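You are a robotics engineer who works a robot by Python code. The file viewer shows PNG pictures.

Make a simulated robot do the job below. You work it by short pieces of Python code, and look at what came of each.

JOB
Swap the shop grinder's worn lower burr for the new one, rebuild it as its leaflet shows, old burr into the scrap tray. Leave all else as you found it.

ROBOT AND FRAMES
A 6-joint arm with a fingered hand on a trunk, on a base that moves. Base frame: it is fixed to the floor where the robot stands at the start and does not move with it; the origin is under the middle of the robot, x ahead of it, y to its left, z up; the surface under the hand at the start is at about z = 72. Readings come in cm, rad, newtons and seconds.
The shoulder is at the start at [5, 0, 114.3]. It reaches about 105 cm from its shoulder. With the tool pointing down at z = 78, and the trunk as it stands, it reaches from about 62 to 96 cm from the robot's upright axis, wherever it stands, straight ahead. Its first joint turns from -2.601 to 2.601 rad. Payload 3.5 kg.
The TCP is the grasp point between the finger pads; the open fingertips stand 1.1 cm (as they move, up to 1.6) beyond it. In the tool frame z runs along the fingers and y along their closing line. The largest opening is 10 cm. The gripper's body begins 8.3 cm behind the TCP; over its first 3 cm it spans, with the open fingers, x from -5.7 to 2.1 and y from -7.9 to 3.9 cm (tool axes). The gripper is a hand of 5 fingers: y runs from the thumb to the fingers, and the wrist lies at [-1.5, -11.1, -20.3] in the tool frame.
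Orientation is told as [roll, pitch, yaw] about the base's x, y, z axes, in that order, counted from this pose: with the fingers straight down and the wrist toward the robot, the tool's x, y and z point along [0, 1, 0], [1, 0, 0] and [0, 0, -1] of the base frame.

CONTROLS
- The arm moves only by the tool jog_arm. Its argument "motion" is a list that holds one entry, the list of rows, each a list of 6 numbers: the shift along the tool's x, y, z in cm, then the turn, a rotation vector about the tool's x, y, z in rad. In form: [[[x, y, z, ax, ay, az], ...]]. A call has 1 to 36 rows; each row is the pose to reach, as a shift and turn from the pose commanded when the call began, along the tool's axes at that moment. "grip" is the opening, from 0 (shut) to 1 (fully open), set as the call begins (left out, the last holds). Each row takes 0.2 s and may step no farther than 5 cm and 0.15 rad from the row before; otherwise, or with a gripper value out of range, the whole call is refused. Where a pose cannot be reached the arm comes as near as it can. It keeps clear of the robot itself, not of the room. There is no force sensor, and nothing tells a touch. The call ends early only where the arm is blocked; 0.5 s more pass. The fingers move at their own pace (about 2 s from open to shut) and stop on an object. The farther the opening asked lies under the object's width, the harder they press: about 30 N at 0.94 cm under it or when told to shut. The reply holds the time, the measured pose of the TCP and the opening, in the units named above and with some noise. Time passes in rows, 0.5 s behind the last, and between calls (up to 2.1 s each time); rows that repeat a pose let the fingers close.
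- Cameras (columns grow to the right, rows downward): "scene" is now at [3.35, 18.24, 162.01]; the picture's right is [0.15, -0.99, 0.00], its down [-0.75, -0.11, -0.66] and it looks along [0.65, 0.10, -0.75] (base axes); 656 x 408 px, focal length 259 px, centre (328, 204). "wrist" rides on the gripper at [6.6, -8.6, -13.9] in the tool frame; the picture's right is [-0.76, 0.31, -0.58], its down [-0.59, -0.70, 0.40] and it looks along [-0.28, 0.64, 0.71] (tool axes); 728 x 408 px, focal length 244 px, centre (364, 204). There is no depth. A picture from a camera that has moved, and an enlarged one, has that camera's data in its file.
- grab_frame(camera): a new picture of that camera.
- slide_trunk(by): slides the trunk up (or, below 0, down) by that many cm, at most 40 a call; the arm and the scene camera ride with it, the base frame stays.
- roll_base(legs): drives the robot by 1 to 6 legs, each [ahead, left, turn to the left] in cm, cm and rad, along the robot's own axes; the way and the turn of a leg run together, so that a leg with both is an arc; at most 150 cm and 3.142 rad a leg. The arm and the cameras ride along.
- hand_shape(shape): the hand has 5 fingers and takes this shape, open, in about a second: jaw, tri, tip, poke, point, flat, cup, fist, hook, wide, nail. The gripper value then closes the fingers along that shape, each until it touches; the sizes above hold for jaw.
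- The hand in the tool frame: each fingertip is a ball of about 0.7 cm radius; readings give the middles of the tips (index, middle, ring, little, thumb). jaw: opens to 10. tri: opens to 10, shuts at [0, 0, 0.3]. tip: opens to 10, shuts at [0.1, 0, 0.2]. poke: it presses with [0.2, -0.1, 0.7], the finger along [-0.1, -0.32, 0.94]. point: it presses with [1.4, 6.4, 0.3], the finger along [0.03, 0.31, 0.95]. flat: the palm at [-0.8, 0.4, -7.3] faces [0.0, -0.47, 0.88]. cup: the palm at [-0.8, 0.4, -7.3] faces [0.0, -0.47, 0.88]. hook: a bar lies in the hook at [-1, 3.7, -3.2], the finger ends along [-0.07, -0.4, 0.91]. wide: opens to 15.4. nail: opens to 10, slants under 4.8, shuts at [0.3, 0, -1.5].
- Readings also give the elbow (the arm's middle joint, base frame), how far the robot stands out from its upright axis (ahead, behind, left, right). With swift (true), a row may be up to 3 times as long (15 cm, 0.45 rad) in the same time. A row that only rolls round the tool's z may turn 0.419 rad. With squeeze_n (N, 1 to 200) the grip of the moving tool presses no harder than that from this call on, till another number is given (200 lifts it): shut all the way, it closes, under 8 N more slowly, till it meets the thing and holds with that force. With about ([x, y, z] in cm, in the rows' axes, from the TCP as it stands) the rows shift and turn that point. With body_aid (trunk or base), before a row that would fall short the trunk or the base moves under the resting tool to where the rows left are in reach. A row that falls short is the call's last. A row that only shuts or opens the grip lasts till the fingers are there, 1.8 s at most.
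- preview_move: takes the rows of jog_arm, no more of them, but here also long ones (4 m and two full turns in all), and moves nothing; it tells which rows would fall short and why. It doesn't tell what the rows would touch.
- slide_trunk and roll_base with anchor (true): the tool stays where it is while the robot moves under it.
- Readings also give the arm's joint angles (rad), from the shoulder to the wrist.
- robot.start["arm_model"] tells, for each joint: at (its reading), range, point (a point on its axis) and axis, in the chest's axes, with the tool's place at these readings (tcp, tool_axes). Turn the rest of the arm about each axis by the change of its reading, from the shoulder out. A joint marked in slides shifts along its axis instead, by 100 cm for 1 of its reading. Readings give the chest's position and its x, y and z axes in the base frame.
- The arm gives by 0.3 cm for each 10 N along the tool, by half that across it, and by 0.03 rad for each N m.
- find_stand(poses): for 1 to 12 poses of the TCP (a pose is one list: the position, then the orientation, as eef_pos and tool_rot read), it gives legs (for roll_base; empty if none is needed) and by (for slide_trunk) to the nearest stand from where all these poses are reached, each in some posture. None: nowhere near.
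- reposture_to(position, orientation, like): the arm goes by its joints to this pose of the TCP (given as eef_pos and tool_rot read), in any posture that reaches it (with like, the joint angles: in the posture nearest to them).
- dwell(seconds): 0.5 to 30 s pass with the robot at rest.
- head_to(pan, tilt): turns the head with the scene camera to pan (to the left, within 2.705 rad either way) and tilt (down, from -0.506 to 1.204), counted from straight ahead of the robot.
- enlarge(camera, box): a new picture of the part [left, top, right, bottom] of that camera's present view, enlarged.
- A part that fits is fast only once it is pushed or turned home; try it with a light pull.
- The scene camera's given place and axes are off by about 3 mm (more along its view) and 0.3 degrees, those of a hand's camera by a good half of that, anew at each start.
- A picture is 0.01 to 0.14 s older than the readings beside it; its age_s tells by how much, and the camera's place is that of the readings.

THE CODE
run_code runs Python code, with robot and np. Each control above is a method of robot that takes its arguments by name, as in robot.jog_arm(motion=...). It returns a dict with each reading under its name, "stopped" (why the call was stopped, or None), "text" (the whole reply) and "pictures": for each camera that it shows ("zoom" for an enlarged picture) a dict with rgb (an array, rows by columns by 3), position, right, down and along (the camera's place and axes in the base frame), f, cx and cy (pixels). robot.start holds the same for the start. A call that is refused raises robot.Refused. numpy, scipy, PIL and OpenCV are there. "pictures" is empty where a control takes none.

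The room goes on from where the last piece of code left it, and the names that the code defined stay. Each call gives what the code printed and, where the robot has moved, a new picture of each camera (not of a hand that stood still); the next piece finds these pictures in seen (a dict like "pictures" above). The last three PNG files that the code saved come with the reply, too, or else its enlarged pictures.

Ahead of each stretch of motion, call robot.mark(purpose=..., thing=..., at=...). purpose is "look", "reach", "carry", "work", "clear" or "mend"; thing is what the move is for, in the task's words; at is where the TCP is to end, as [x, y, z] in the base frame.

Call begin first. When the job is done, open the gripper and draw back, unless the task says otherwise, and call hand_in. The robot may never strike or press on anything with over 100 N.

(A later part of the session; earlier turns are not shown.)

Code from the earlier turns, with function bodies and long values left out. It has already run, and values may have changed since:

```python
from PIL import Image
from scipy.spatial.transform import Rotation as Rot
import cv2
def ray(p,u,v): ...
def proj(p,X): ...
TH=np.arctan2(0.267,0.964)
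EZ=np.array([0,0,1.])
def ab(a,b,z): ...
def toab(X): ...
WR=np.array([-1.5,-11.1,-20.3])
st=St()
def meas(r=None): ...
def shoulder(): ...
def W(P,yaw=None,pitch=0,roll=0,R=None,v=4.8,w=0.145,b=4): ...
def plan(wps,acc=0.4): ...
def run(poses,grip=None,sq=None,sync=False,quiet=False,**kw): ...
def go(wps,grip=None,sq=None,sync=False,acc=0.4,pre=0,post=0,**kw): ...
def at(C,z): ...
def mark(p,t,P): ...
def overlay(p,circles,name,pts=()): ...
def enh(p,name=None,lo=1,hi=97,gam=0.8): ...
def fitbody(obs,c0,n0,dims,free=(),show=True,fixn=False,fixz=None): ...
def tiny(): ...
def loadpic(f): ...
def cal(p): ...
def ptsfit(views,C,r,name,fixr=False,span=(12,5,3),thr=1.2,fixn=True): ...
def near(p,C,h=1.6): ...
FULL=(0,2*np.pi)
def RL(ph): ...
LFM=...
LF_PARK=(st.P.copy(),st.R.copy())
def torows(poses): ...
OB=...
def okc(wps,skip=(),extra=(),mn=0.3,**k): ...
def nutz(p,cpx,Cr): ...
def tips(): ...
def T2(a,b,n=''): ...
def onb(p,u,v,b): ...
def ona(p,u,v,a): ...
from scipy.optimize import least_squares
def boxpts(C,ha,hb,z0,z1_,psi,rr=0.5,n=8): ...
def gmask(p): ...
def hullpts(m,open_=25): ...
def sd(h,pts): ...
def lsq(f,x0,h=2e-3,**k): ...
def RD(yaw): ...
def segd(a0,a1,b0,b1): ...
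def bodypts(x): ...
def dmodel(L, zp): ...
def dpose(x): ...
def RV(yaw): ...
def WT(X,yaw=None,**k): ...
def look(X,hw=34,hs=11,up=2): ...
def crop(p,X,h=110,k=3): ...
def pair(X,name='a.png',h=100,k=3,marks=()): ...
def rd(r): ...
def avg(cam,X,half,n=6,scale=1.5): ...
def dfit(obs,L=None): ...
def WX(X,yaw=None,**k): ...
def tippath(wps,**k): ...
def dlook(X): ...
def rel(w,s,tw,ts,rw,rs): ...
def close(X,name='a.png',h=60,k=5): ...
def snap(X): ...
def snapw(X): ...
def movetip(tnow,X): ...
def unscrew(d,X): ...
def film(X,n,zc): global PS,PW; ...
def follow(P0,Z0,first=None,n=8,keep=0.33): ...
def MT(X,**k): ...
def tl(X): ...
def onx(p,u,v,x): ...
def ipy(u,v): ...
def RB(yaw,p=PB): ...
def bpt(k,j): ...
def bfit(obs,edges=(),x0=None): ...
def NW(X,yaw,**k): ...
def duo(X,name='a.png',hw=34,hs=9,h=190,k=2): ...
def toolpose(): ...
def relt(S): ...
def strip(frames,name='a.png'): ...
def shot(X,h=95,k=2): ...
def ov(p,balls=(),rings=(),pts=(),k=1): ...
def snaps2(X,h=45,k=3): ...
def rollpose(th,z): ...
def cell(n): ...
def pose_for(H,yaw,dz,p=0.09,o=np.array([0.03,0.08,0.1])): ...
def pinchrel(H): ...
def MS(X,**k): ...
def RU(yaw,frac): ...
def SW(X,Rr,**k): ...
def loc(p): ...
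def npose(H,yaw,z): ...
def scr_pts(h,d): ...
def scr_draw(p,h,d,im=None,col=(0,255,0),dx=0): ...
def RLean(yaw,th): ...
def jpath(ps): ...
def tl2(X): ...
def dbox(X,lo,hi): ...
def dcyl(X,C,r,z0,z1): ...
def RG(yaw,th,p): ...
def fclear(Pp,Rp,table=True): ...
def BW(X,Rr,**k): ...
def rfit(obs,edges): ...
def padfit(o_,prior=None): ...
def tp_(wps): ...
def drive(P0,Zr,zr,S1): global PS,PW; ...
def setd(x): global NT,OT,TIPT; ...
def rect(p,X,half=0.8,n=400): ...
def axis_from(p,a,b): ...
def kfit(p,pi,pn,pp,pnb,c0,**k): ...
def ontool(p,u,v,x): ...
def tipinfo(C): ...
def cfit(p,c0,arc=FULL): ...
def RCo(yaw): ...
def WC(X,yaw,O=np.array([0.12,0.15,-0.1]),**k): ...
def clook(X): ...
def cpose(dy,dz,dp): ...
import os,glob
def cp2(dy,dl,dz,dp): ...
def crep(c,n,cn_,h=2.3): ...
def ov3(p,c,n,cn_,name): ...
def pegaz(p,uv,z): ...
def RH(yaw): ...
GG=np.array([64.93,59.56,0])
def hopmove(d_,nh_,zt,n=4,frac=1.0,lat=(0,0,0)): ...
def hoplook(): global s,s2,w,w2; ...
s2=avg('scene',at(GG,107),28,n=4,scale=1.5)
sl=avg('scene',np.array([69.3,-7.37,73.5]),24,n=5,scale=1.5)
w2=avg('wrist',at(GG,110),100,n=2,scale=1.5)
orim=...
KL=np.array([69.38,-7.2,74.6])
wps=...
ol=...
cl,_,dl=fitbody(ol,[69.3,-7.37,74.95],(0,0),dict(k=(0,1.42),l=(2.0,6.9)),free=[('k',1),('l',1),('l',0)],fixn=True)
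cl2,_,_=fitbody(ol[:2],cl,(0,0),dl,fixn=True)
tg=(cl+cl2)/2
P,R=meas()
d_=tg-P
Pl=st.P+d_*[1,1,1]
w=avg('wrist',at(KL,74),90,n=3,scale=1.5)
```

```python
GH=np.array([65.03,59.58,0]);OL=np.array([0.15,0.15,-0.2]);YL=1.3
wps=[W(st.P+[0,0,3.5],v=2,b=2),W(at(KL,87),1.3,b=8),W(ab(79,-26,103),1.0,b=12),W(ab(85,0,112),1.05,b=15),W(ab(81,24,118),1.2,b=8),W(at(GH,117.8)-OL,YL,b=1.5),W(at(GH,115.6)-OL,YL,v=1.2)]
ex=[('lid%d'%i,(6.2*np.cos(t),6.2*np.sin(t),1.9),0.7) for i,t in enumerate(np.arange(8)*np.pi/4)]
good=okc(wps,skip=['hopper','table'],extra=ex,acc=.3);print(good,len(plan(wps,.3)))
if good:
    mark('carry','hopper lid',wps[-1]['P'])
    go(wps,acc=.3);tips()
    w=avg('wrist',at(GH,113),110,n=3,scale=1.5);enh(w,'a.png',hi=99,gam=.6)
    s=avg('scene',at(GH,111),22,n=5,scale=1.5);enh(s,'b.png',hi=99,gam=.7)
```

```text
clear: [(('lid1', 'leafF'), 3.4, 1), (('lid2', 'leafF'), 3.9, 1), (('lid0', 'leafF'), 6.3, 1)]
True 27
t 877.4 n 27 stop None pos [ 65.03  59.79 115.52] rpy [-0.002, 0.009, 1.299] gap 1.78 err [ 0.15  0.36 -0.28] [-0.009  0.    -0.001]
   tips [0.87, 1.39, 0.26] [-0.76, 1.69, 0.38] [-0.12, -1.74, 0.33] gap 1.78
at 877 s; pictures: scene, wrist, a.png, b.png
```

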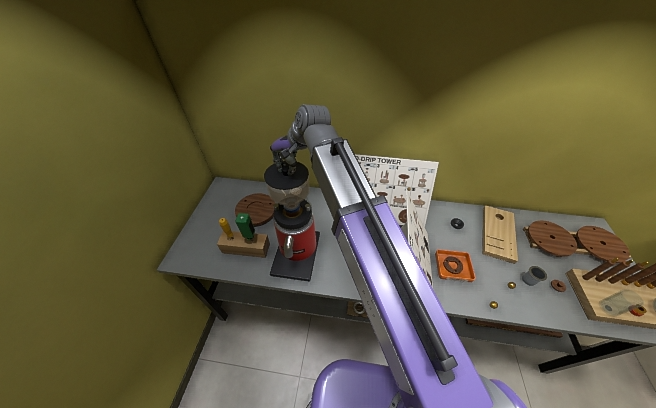

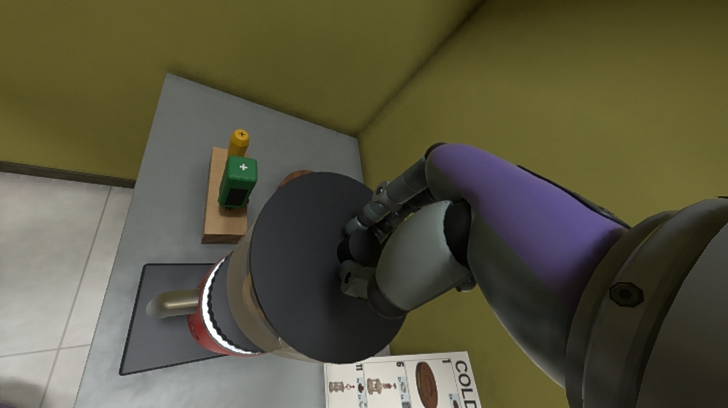

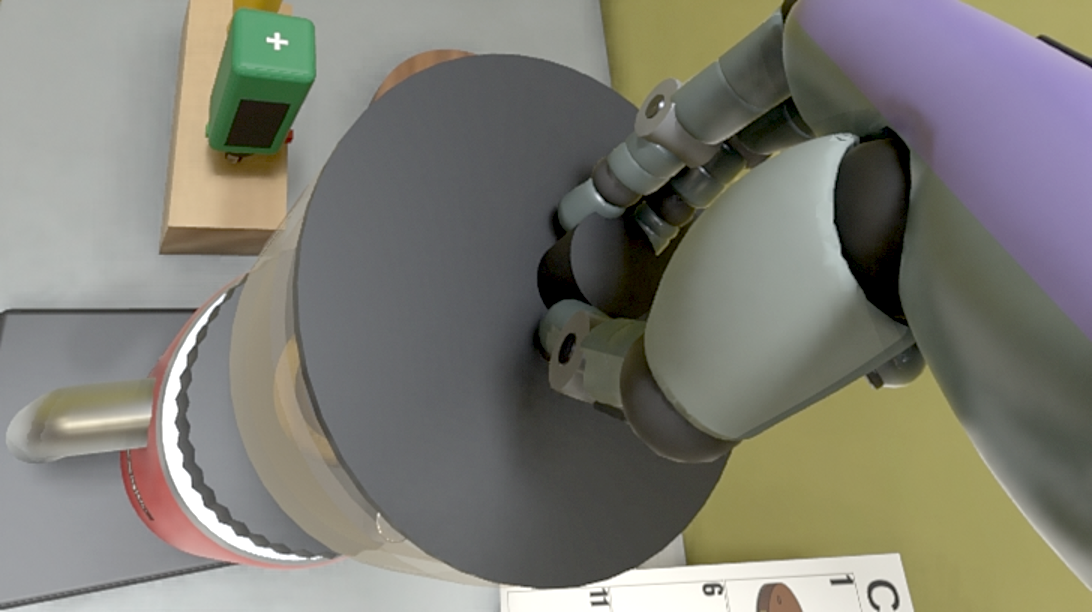

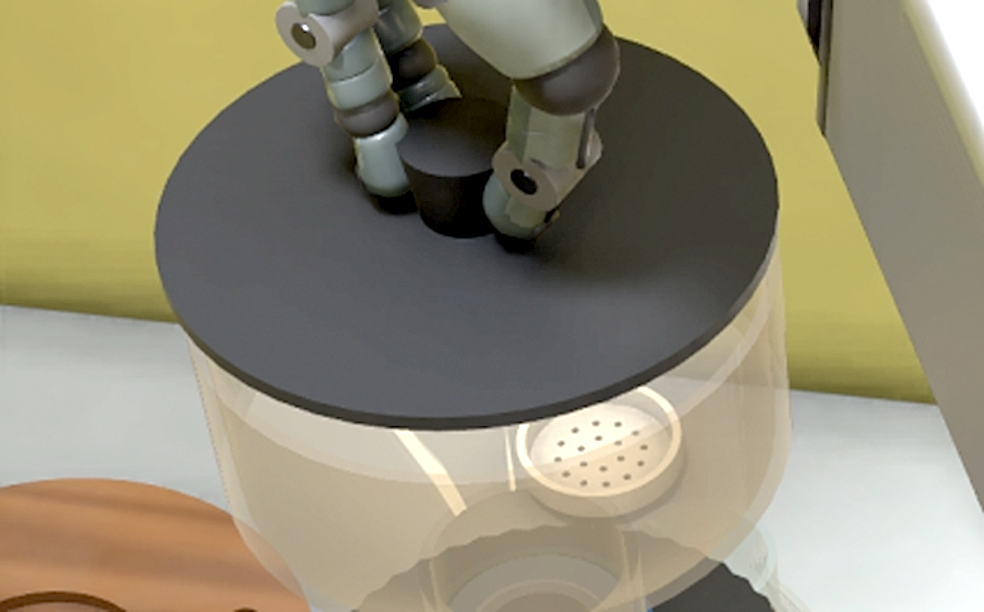

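```python
ol=[(s,'l',[(155,235),(180,160),(240,100),(300,63),(460,24),(620,39),(700,80),(760,140),(779,200),(720,325),(640,380),(540,411),(440,419),(340,404),(250,365),(180,305)]),(w,'l',[(299,280),(315,190),(360,115),(420,72),(495,54),(570,68),(635,108),(305,360),(335,440),(390,520),(460,570),(550,586),(630,567),(690,520),(730,455)])]
cl,nl,_=fitbody(ol,at(GH,114.1),(0,0),dict(l=(0,6.89)))
cl1,nl1,_=fitbody(ol[:1],at(GH,114.1),(0,0),dict(l=(0,6.89)))
orim2=[(s2,'rim',[(234,200),(250,140),(310,80),(400,40),(480,29),(620,55),(690,130),(705,190),(255,265),(320,325),(420,347),(520,338),(610,300),(675,250)]),(w2,'rim',[(405,200),(412,150),(445,110),(490,99),(550,113),(615,152),(420,275),(460,345),(520,410)])]
ch_,nh_,dh_=fitbody(orim2,at(GG,112.4),(0,0),dict(rim=(0,6.75)),free=[('rim',1)],fixn=True)
print('lid - rim',cl-ch_,'bottom',cl-1.0*nl-ch_)
overlay(enh(s,hi=99,gam=.7),[(cl,6.89),(ch_,dh_['rim'][1])],'b.png')
```

```text
c [ 65.136  59.704 114.127] n [ 0.061 -0.007  0.998] {'l': [0.0, 6.89]} res 0.044 0.128
c [ 65.51   59.917 113.732] n [ 0.057 -0.014  0.998] {'l': [0.0, 6.89]} res 0.03 0.078
c [ 64.876  59.476 112.612] n [0. 0. 1.] {'rim': [0.0, 6.66]} res 0.054 0.151
lid - rim [0.26  0.228 1.515] bottom [0.199 0.235 0.517]
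at 877 s; pictures: b.png
```

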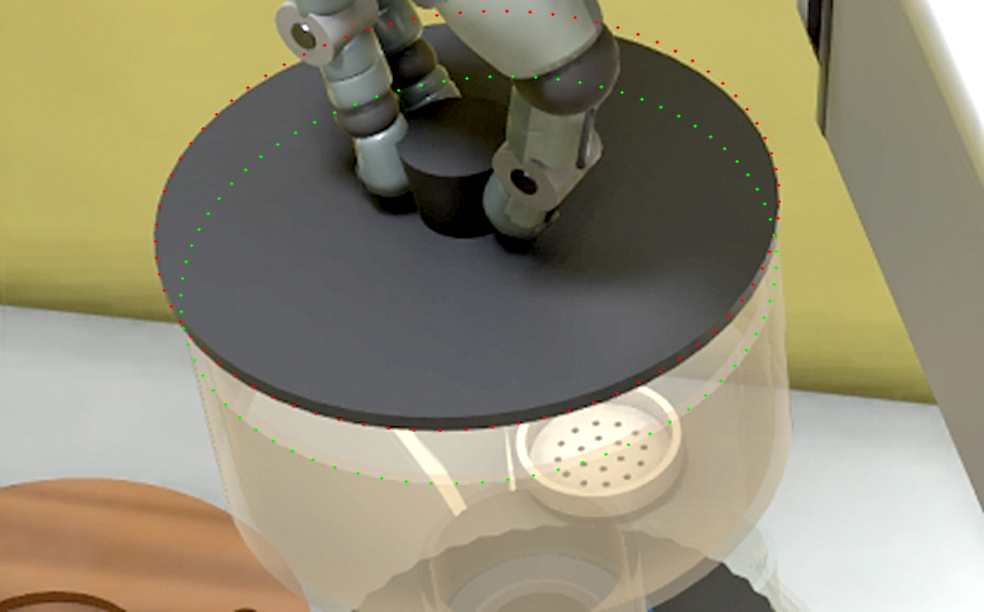

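```python
Pc,Rc=st.P.copy(),st.R.copy();off_=meas()[0]-Pc
bot=np.array([65.1,59.73,113.13])-off_;lt=Rc.T@(bot-Pc);ax=np.cross([0.058,-0.009,0.998],EZ)
tgt=np.array([64.95,59.55,0])-off_*[1,0.85,0]
ps=[]
for u_,dz in ((0.45,0),(0.9,-0.1),(1,-0.35),(1,-0.7),(1,-1.05),(1,-1.3)):
    Rk=Rot.from_rotvec(ax*u_).as_matrix()@Rc;X=bot+(tgt-bot)*[u_,u_,0]+[0,0,dz];ps.append((X-Rk@lt,Rk))
t_=robot.preview_move(motion=[torows(ps)])['text'];print(t_[:60])
if 'every row' in t_:
    mark('carry','hopper lid',ps[-1][0]);run(ps);tips()
    w=avg('wrist',at(GH,113),110,n=3,scale=1.5);enh(w,'a.png',hi=99,gam=.6)
    s=avg('scene',at(GH,109),25,n=5,scale=1.5);enh(s,'b.png',hi=99,gam=.7)
```

```text
every row is in reach
fingertips at the last pose, as now be
t 878.9 n 6 stop None pos [ 64.57  59.47 114.27] rpy [-0.059, -0.003, 1.299] gap 1.82 err [-0.022  0.145 -0.221] [-0.004  0.    -0.001]
   tips [0.87, 1.39, 0.26] [-0.9, 1.52, 0.29] [0.02, -1.72, 0.34] gap 1.82
at 879 s; pictures: scene, wrist, a.png, b.png
```

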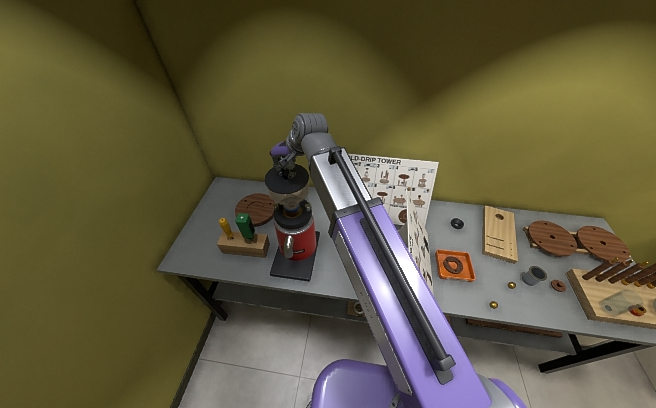

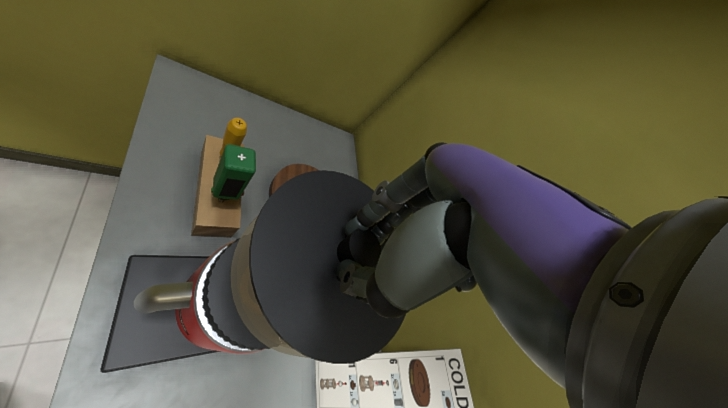

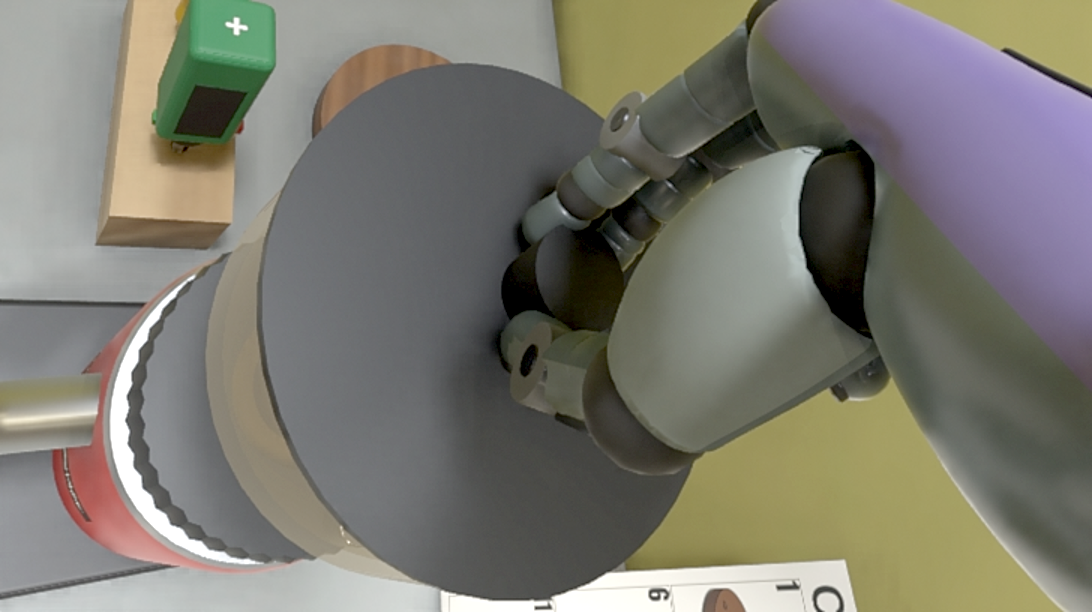

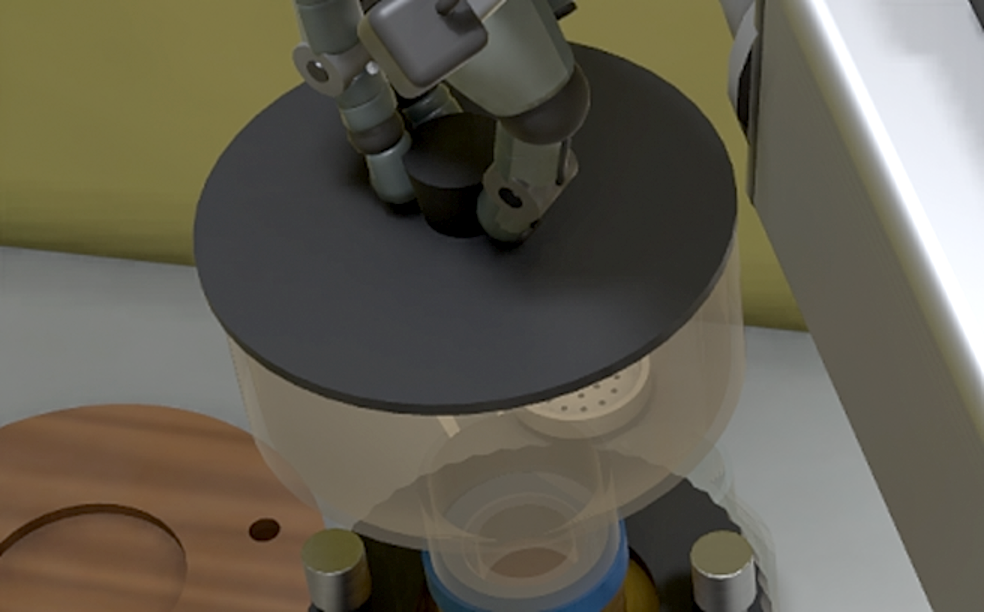

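```python
ol=[(s,'l',[(194,235),(215,165),(260,115),(305,84),(580,44),(650,68),(710,120),(737,190),(725,250),(680,315),(610,367),(520,398),(430,404),(340,388),(260,347),(212,295)]),(w,'l',[(262,290),(278,200),(323,125),(383,82),(460,63),(535,78),(598,118),(268,370),(298,450),(353,530),(423,582),(515,600),(595,580),(655,533),(692,468)])]
cl,nl,_=fitbody(ol,at(GH,113),(0,0),dict(l=(0,6.89)))
p0=cal(loadpic('pics/024_zoom.json'));q=enh(p0,hi=99,gam=.7);overlay(q,[(cl,6.89),(cl+[0,0,2],1.41)],'t.png')
im=np.array(Image.open('t.png'));Image.fromarray(cv2.resize(im,None,fx=1.5,fy=1.5,interpolation=cv2.INTER_CUBIC)).save('a.png')
try:
    p1=cal(loadpic('pics/032_zoom.json'));q=enh(p1,hi=99,gam=.7);overlay(q,[(cl,6.89),(cl+[0,0,2],1.41)],'b.png')
except Exception as e: print(e)
tiny()
```

```text
c [ 64.731  59.522 113.064] n [0.008 0.003 1.   ] {'l': [0.0, 6.89]} res 0.055 0.157
at 879 s; pictures: a.png, b.png, t.png
```

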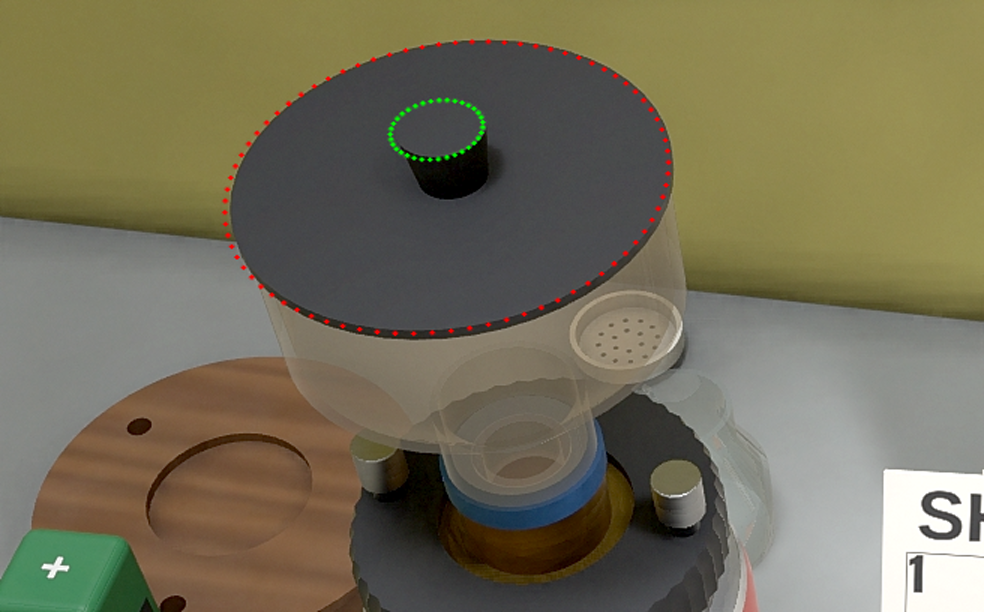

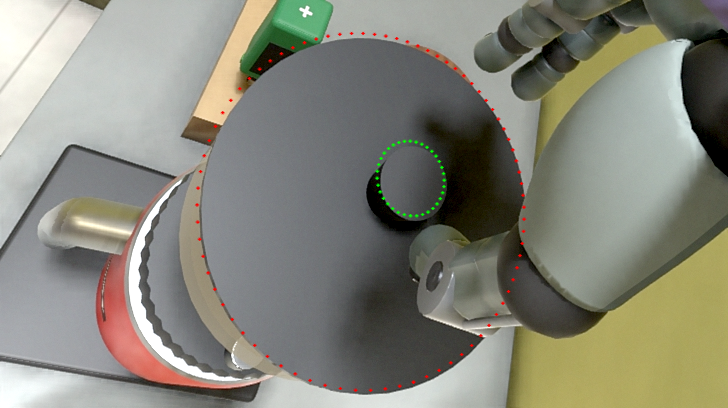

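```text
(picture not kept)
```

```python
Pc,Rc=st.P.copy(),st.R.copy()
mark('work','hopper lid',Pc+[0.12,0,-0.5])
run([(Pc+[0.1,0,-0.25],Rc),(Pc+[0.14,0,-0.55],Rc)]);tips()
zl=meas()[0][2]
mark('clear','hopper lid',Pc+[0,0,3.5])
run([(Pc+[0.14,0,-0.3],Rc)],grip=0.45,quiet=True)
ps=[(Pc+[0.14,0,0.6],Rc),(Pc+[0.14,0,2.4],Rc),(Pc+[0.14,0,3.4],Rc)]
run(ps);tips()
w=avg('wrist',at(GH,113),110,n=3,scale=1.5);enh(w,'a.png',hi=99,gam=.6)
s=avg('scene',at(GH,109),25,n=5,scale=1.5);enh(s,'b.png',hi=99,gam=.7)
```

```text
t 879.6 n 2 stop None pos [ 64.6   59.49 114.28] rpy [-0.059, -0.004, 1.299] gap 1.87 err [-0.132  0.165  0.339] [-0.003  0.    -0.001]
   tips [0.87, 1.39, 0.26] [-0.9, 1.52, 0.29] [0.02, -1.72, 0.34] gap 1.87
t 881.6 n 3 stop None pos [ 64.8   59.74 117.58] rpy [-0.059, 0.001, 1.298] gap 4.57 err [ 0.068  0.415 -0.311] [-0.008  0.001 -0.002]
   tips [0.9, 2.98, 0.4] [-0.92, 2.99, 0.47] [-0.01, -3.06, 0.32] gap 4.57
at 882 s; pictures: scene, wrist, a.png, b.png
```

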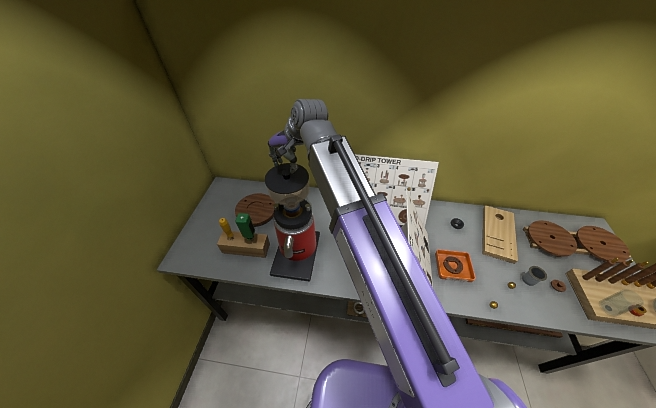

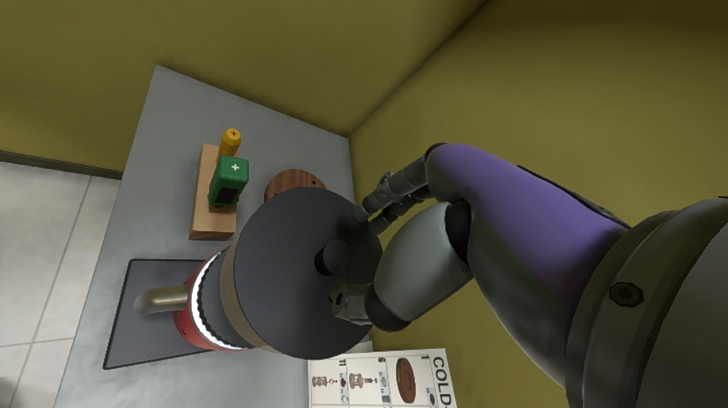

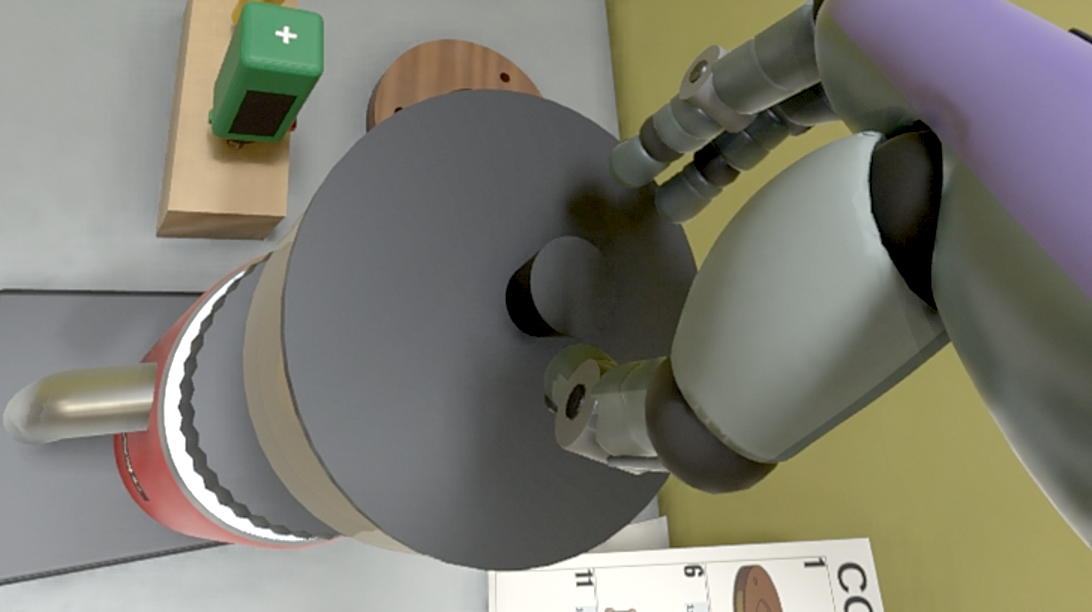

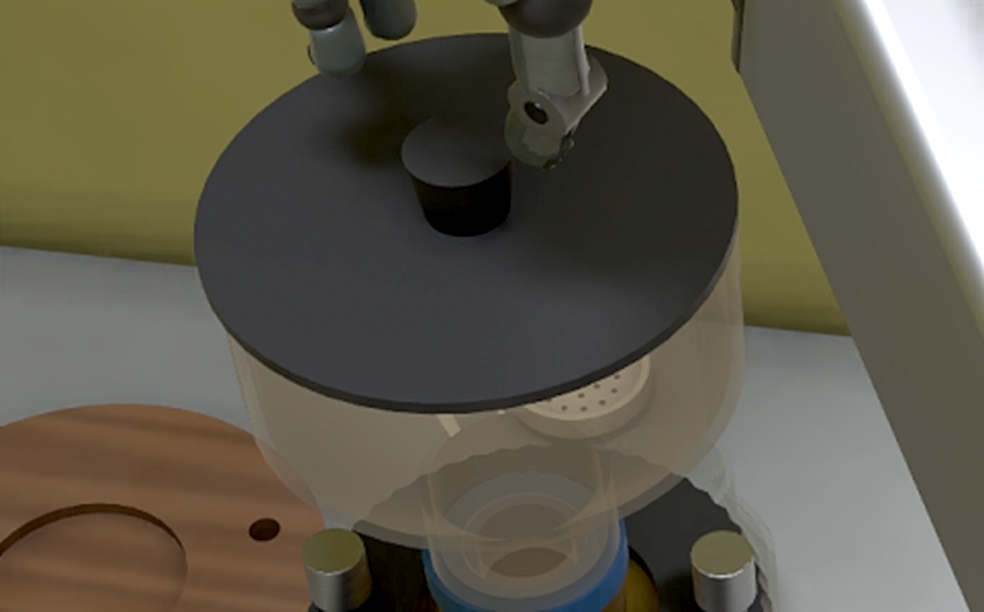

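```python
def lidfit(views,C0):
    C=np.array(C0,float)
    ck,rk=ptsfit([(p,FULL) for p in views],C+[0,0,2],1.41,'knob',fixr=True,span=(10,5,3),thr=.6)
    cl,rl=ptsfit([(p,(near(p,C,1.6)[1],near(p,C,1.6)[0]+2*np.pi)) for p in views],C,6.89,'lid far half',fixr=True,span=(12,5,3))
    return ck,cl
w=avg('wrist',at(GH,113),110,n=3,scale=1.0);s=avg('scene',at(GH,109),28,n=5,scale=1.0)
a_=lidfit([enh(w,hi=99,gam=.6),enh(s,hi=99,gam=.7)],[64.8,59.55,112.95])
b_=lidfit([enh(p1,hi=99,gam=.6),enh(p0,hi=99,gam=.7)],[64.85,59.55,112.85])
print(p0['position'],s['position'])
def rend(p,C,half,n=600):
    O=p['position'];d=(C-O)/np.linalg.norm(C-O);r=np.cross(d,EZ);r/=np.linalg.norm(r);dn=np.cross(d,r)
    g=np.linspace(-half,half,n);X=C+g[None,:,None]*r+g[:,None,None]*dn
    uv=proj(p,X).astype(np.float32);return cv2.remap(enh(p,hi=99,gam=.6)['rgb'],uv[...,0]-.5,uv[...,1]-.5,cv2.INTER_CUBIC)
Image.fromarray(np.hstack([rend(p0,at(GH,107),11),rend(s,at(GH,107),11)])).save('a.png')
```

```text
knob [ 64.722  59.463 115.144] r 1.410  [47, 41] res 0.011
lid far half [ 64.744  59.504 113.063] r 6.890  [33, 61] res 0.011
knob [ 64.942  59.461 115.022] r 1.410  [57, 53] res 0.011
lid far half [ 64.907  59.456 113.02 ] r 6.890  [38, 70] res 0.014
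[ 21.561  19.814 161.919] [ 15.751  23.664 168.239]
at 882 s; pictures: a.png
```

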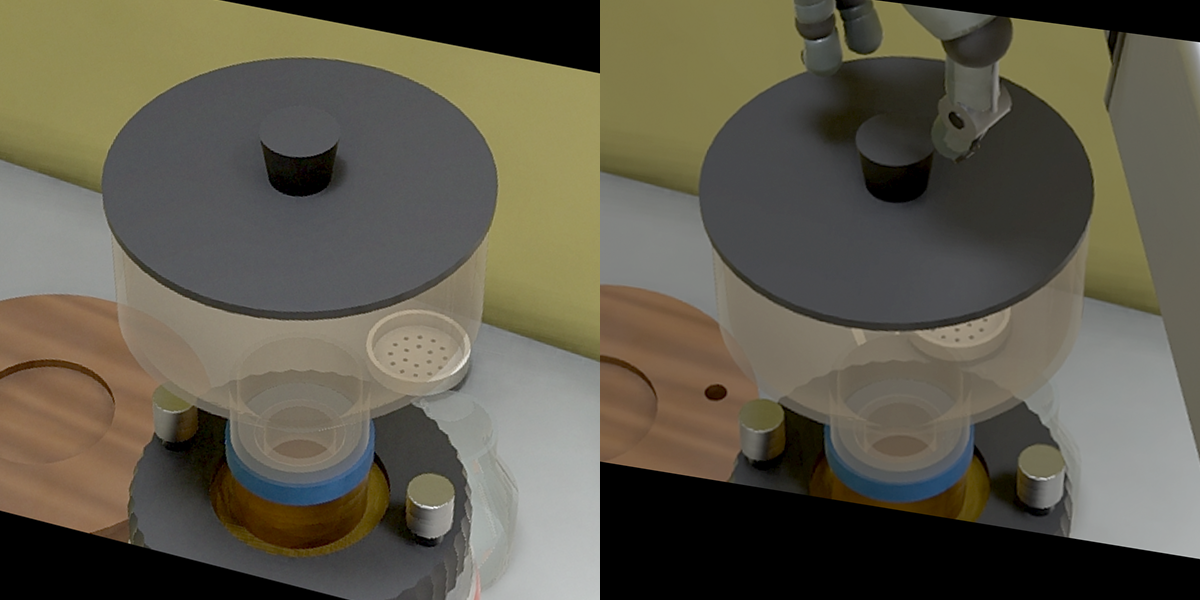

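```python
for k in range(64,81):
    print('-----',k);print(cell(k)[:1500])
tiny()
```

```text
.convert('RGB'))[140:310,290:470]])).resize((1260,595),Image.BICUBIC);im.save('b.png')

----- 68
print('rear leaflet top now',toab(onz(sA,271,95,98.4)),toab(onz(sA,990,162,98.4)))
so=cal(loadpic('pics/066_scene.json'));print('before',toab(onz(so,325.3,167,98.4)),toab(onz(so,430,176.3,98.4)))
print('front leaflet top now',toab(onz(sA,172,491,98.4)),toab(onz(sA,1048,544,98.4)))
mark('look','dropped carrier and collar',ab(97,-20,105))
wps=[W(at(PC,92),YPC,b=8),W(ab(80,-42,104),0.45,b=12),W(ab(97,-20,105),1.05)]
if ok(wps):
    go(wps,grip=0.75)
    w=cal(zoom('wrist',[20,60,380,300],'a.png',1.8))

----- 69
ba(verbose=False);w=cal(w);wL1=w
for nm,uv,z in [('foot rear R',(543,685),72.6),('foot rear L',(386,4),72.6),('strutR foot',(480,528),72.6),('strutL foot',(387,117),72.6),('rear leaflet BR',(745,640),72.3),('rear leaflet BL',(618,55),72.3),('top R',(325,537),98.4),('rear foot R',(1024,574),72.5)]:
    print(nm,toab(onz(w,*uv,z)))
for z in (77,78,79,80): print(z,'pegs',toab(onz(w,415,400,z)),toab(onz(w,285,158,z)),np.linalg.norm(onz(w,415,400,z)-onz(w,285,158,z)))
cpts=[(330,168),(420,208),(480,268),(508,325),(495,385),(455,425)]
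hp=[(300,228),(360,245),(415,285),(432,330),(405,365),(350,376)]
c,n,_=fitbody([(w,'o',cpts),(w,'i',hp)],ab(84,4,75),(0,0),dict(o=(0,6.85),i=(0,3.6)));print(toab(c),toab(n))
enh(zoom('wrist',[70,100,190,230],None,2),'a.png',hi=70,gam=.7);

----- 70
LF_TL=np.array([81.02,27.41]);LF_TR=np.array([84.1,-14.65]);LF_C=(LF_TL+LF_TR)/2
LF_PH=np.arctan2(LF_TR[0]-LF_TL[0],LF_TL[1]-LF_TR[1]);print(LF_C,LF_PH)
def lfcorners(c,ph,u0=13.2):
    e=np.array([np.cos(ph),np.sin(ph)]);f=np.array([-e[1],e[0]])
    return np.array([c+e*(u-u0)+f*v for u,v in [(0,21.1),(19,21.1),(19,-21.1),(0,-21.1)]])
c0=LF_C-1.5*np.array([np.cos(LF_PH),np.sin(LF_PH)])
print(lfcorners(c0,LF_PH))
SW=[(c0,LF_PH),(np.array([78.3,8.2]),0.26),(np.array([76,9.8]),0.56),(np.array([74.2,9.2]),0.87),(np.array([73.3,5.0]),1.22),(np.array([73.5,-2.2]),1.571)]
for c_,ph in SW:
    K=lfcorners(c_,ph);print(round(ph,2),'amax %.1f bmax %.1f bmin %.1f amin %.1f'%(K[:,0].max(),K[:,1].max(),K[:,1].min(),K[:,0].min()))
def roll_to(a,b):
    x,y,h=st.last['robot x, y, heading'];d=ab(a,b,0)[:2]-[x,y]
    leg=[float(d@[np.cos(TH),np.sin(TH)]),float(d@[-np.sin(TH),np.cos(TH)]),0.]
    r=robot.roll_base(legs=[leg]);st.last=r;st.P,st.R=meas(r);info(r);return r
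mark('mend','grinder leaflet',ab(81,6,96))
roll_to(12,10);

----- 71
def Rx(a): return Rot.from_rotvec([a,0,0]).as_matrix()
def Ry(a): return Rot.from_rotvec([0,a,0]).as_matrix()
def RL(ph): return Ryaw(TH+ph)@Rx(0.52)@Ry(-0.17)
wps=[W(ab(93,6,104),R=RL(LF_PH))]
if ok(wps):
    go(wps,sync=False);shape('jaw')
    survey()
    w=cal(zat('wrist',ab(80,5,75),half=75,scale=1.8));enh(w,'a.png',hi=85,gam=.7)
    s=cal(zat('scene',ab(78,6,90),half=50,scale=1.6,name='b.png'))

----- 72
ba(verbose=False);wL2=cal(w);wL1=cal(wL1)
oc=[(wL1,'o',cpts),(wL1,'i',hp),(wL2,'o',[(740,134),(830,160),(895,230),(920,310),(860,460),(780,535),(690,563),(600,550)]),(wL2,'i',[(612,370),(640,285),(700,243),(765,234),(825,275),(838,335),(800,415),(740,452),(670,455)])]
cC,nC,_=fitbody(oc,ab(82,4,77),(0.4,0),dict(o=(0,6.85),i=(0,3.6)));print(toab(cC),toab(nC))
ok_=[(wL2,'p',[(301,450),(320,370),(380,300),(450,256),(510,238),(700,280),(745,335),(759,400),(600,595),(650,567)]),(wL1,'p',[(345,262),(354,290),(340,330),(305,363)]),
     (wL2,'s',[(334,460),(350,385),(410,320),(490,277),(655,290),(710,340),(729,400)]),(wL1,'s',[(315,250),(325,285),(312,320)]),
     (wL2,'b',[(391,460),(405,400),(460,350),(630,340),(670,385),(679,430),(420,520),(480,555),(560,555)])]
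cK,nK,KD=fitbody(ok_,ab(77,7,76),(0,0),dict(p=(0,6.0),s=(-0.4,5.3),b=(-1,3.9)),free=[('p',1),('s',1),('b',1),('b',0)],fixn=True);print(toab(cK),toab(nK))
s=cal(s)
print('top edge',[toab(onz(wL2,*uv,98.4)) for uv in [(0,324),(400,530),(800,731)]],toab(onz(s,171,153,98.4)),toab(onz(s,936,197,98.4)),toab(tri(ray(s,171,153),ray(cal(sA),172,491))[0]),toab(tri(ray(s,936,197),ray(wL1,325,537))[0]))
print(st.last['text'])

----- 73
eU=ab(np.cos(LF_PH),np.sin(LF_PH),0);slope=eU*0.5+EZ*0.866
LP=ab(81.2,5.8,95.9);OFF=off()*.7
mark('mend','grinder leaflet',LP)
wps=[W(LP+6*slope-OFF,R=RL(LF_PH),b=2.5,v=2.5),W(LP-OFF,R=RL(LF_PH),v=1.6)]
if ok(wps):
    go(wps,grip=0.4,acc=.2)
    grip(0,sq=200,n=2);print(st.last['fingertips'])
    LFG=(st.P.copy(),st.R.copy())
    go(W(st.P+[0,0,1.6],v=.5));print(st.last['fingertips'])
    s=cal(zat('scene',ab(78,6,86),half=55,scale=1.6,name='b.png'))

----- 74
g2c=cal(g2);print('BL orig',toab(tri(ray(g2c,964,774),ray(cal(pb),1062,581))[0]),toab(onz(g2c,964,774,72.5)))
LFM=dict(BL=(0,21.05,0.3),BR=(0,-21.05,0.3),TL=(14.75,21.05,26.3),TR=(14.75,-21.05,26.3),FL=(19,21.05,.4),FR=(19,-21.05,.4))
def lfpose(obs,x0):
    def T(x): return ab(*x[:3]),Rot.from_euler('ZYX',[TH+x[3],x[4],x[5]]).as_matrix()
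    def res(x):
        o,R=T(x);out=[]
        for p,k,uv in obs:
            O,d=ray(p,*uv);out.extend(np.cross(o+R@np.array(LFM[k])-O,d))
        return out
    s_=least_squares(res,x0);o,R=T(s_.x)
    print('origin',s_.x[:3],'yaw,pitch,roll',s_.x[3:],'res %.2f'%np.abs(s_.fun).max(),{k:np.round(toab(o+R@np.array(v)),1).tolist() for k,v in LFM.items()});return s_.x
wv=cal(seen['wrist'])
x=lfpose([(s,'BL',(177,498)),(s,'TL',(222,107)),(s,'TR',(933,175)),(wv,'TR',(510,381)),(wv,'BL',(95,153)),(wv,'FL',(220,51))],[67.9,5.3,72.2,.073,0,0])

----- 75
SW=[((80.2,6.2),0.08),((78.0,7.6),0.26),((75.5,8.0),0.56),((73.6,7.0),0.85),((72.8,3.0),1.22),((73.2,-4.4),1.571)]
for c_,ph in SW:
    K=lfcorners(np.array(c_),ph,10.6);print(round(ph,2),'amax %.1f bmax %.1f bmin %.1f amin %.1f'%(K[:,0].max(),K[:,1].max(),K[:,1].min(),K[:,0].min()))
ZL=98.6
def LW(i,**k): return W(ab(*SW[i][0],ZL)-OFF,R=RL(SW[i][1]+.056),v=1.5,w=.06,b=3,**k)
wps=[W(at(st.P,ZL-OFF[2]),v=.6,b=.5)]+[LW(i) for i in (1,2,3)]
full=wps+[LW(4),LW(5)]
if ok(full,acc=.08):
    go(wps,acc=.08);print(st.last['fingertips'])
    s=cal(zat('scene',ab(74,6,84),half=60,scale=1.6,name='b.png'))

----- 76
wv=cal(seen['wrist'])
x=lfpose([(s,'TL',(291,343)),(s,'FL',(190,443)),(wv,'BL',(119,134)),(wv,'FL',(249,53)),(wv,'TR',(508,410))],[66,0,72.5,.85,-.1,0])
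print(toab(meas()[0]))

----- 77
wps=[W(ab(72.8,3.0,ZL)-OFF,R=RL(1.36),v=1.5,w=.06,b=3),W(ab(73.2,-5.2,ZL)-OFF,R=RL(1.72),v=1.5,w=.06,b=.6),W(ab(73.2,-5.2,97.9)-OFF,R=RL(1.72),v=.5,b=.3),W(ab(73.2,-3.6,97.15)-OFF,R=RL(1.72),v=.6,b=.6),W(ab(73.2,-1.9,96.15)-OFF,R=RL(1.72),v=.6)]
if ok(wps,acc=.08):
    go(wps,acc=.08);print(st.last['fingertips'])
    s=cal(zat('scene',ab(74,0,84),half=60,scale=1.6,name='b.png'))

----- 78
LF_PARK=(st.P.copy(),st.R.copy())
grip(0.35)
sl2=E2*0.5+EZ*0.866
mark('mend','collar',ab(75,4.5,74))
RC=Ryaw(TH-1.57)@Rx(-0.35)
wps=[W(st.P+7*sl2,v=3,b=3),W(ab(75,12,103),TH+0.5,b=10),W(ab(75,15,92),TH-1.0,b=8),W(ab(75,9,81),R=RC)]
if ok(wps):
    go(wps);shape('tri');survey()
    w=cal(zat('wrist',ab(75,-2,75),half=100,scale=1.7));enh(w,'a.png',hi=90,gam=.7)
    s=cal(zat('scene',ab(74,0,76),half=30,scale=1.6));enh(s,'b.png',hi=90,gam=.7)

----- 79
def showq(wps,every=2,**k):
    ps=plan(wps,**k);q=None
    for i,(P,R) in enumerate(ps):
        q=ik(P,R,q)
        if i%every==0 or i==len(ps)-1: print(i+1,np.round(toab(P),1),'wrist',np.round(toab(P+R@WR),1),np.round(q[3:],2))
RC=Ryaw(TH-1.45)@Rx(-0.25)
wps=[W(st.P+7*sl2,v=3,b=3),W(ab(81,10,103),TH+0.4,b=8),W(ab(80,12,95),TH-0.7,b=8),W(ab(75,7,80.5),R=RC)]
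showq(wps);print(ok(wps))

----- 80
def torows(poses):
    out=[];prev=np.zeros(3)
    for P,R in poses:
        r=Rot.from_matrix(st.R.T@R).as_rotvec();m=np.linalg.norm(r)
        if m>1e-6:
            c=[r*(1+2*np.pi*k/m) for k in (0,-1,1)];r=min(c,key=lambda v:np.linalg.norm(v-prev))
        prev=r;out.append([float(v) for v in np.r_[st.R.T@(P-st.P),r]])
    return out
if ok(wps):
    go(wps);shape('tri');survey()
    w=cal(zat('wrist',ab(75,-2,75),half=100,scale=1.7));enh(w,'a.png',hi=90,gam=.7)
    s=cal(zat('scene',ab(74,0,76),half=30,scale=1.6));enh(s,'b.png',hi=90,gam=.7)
at 882 s; pictures: t.png
```

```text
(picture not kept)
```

```python
s=avg('scene',ab(76,-4,84),92,n=3,scale=1.8);enh(s,'a.png',hi=99.5,gam=.9)
for k_,v_ in LFM.items():
    X=ab(72.3,-15.3,72.2)+Rot.from_euler('z',TH+1.535).as_matrix()@np.array(v_);print(k_,np.round(proj(s,X)))
print(OB['plate'](ab(70,28,73)),OB['plate'](ab(85,28,73)),OB['spout'](ab(64,28,90)),OB['body'](ab(80,28,90)))
```

```text
BL [699. 706.]
BR [666. 304.]
TL [597. 557.]
TR [587. 124.]
FL [475. 662.]
FR [495. 278.]
4.0 4.0 11.309838708654013 4.449350580721604
at 882 s; pictures: a.png
```

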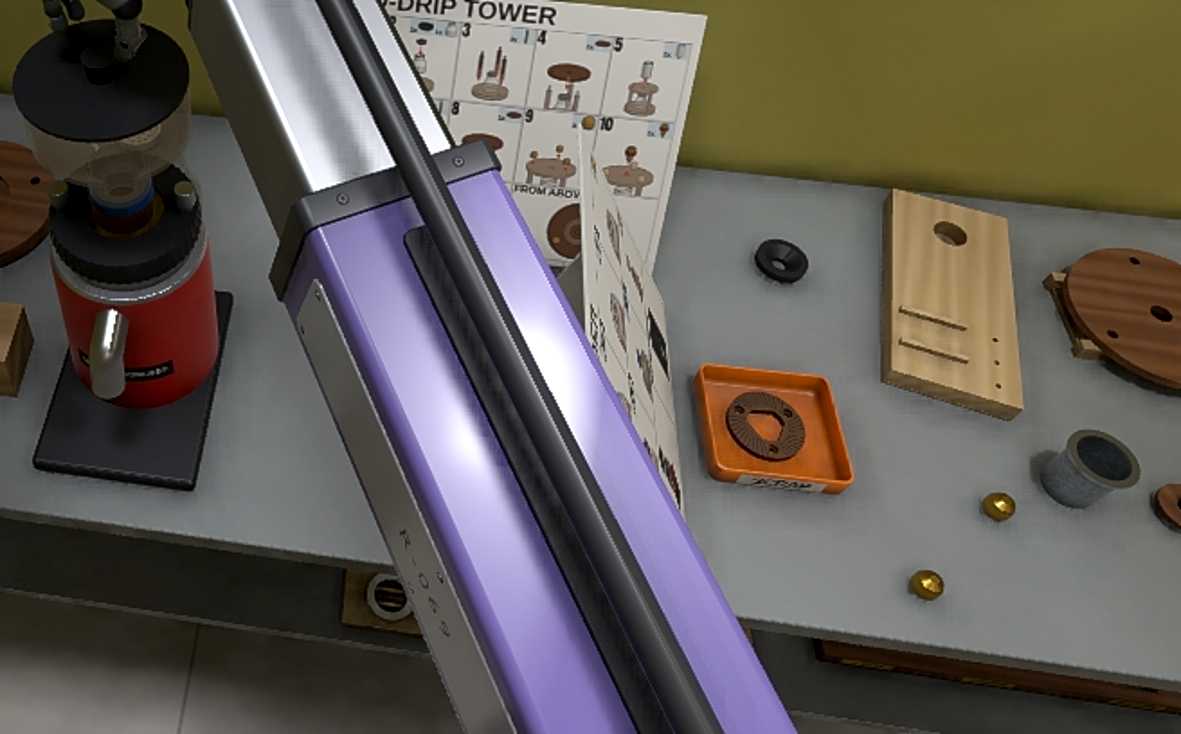

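```python
fs=sorted(glob.glob('pics/*_scene.json'),key=lambda f:int(os.path.basename(f).split('_')[0]))
for f in fs[-400:]:
    pass
ims=[]
cands=[]
for f in fs[-130:]:
    p=loadpic(f)
    if p['rgb'].shape[1]==656 and p['f']<300:
        # arm not over the leaflets: no purple in the leaflet area
        reg=p['rgb'][150:335,335:440].astype(int);pur=((reg[...,2]-reg[...,1])>25).mean()
        if pur<0.002: cands.append(p)
print(len(cands))
pm=dict(cands[-1]);sel=[p for p in cands if np.linalg.norm(p['position']-pm['position'])<0.15];print(len(sel))
pm['rgb']=np.mean([p['rgb'] for p in sel],0).astype(np.uint8);pm=cal(pm)
x0_,y0_,k_=320,140,5
im=cv2.resize(pm['rgb'][y0_:345,x0_:470],None,fx=k_,fy=k_,interpolation=cv2.INTER_CUBIC)
for nm,v_ in LFM.items():
    X=ab(72.3,-15.3,72.2)+Rot.from_euler('z',TH+1.535).as_matrix()@np.array(v_);u,v=(proj(pm,X)-[x0_,y0_])*k_;cv2.drawMarker(im,(int(u),int(v)),(255,0,0),cv2.MARKER_CROSS,12,1)
    X=ab(97.4,6.27,72.2)+Rot.from_euler('z',TH+0.007).as_matrix()@np.array(v_);u,v=(proj(pm,X)-[x0_,y0_])*k_;cv2.drawMarker(im,(int(u),int(v)),(0,0,255),cv2.MARKER_CROSS,12,1)
Image.fromarray(im).save('a.png')
```

```text
6
6
at 882 s; pictures: a.png
```

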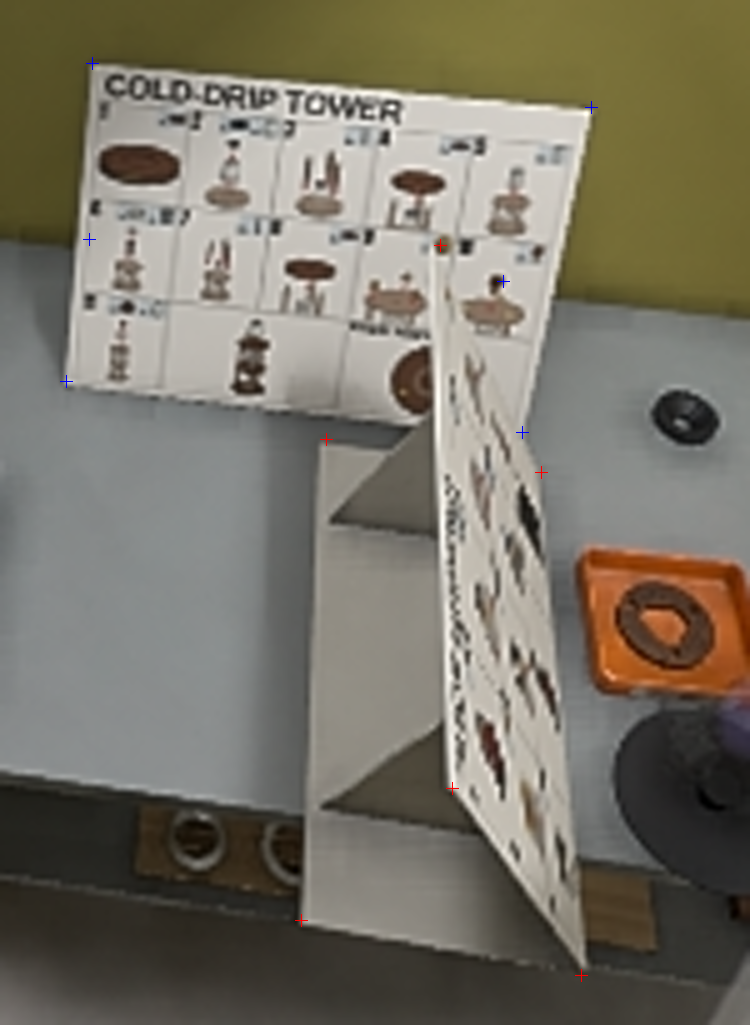

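```python
U=lambda u,v:(x0_+u/5,y0_+v/5)
ob=[(pm,'BL',U(587,969)),(pm,'TL',U(448,790)),(pm,'FL',U(301,921)),(pm,'FR',U(321,443)),(pm,'TR',U(431,247)),(pm,'BR',U(539,470))]
def lfflat(obs,x0):
    def res(x):
        o=ab(x[0],x[1],72.2);R=Rot.from_euler('z',TH+x[2]).as_matrix();out=[]
        for p,k,uv in obs:
            O,d=ray(p,*uv);out.extend(np.cross(o+R@np.array(LFM[k])-O,d))
        return out
    s_=least_squares(res,x0);print('flat',s_.x,'res %.2f'%np.abs(s_.fun).max());return s_.x
xf=lfflat(ob,[72.3,-15.3,1.535])
xr=lfflat([(pm,'TL',U(92,65)),(pm,'TR',U(592,108)),(pm,'BL',U(66,387))],[97.4,6.27,0.007])
def lfpt(x,u,v,z): return ab(x[0],x[1],72.2)+Rot.from_euler('z',TH+x[2]).as_matrix()@np.array([u,v,z])
X0=np.array([67.9,5.3,0.073]);print('first pinch in leaflet frame',Rot.from_euler('z',-TH-X0[2]).as_matrix()@(ab(81.2,5.8,95.9)-ab(67.9,5.3,72.2)))
LP=lfpt(xf,13.3,-0.45,23.7);print(toab(LP),toab(LF_PARK[0]))
def slope_(ph): return ab(np.cos(ph),np.sin(ph),0)*0.5+EZ*0.866
Rp=RL(xf[2])
wps=[W(ab(77,24,116),R=RB(1.45,0.15),b=8),W(LP+13*slope_(xf[2]),R=Rp,b=4),W(LP+6.5*slope_(xf[2]),R=Rp,v=3)]
print(okc(wps,skip=['hopper']),[round(float(np.linalg.norm(P+R@WR-shoulder())),1) for P,R in plan(wps)])
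SW=[((80.2,6.2),0.08),((78.0,7.6),0.26),((75.5,8.0),0.56),((73.6,7.0),0.85),((72.8,3.0),1.22),((73.2,-4.4),1.571)]
full=wps+[W(LP,R=Rp)]+[W(ab(*c_,98.6),R=RL(ph+.1)) for c_,ph in SW[::-1]]
ps=plan(full);print(len(ps),robot.preview_move(motion=[torows(ps[:36])])['text'][:200]);tiny()
```

```text
flat [ 72.447 -15.092   1.548] res 0.37
flat [97.104  6.142  0.017] res 0.14
first pinch in leaflet frame [13.301 -0.471 23.7  ]
[73.198 -1.806 95.9  ] [73.079 -1.956 96.192]
clear: [(('tips', 'leafF'), 2.2, 13), (('thMCP', 'leafF'), 7.9, 13), (('little', 'leafF'), 8.6, 13)]
rows 13 L 48.3..60.1 bend 1.28..1.64 el 0.08..0.30
would fall short: row 7, 8, 9, 10, 11, 12, 13 (row 7: the arm would meet the robot's body; short by 3.0 cm and 0.087 rad; another posture of the arm reaches the last pose; with body_aid the robot looks for a place from which the rows are in reach)
False [60.1, 59.4, 58.4, 57.6, 56.7, 55.7, 54.3, 52.7, 50.9, 49.4, 48.7, 48.4, 48.3]
25 would fall short: row 7, 8, 9, 10, 11, 12, 13, 14, 15, 16 (row 7: the arm would meet the robot's body; short by 4.8 cm and 0.122 rad; another posture of the arm reaches the last pose; with body_aid th
at 882 s; pictures: scene, wrist, t.png
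```

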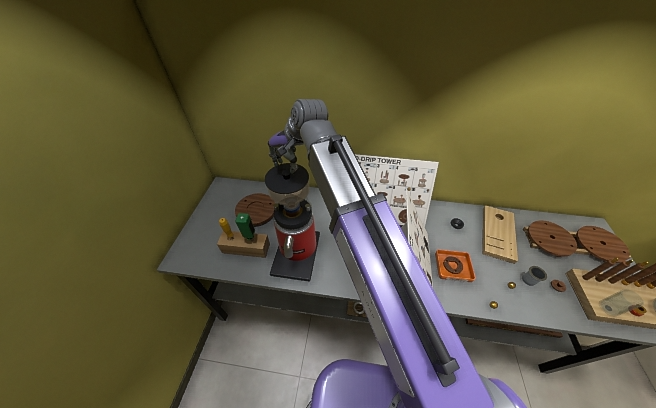

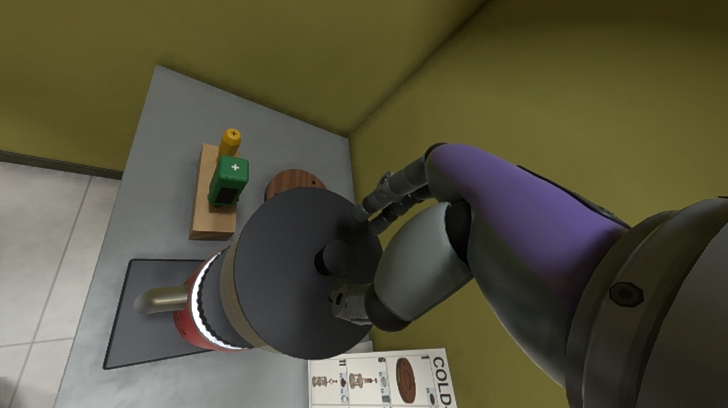

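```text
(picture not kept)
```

```python
def pv(poses):
    t_=robot.preview_move(motion=[torows(poses)])['text'].split('\n')[0];return t_[:110]
for da,db in ((4,0),(6,0),(8,0),(6,-10),(10,0)):
    sft=ab(da,db,0)
    key=[(ab(77,24,112)+sft,RB(1.45,0.15)),(LP+10*slope_(xf[2])+sft,Rp),(LP+6.5*slope_(xf[2])+sft,Rp),(LP+sft,Rp),(LP+sft+[0,0,2.7],Rp)]+[(ab(*c_,98.6)+sft,RL(ph+.05)) for c_,ph in SW[::-1]]+[(ab(81.2,5.8,95.9)+sft,RL(0.1)),(ab(81.2,5.8,95.9)+sft+6*slope_(0.07),RL(0.1))]
    print(da,db,pv(key))
tiny()
```

```text
4 0 would fall short: row 2, 3 (row 2: the arm would meet the robot's body; short by 12.8 cm and 0.332 rad; anothe
6 0 would fall short: row 2 (row 2: the arm would meet the robot's body; short by 12.0 cm and 0.314 rad; another p
8 0 every row is in reach
6 -10 would fall short: row 2, 3, 4, 5, 6, 7, 8 (row 2: the arm would meet the robot's body; short by 20.3 cm and 0.
10 0 every row is in reach
at 882 s; pictures: scene, wrist, t.png
```

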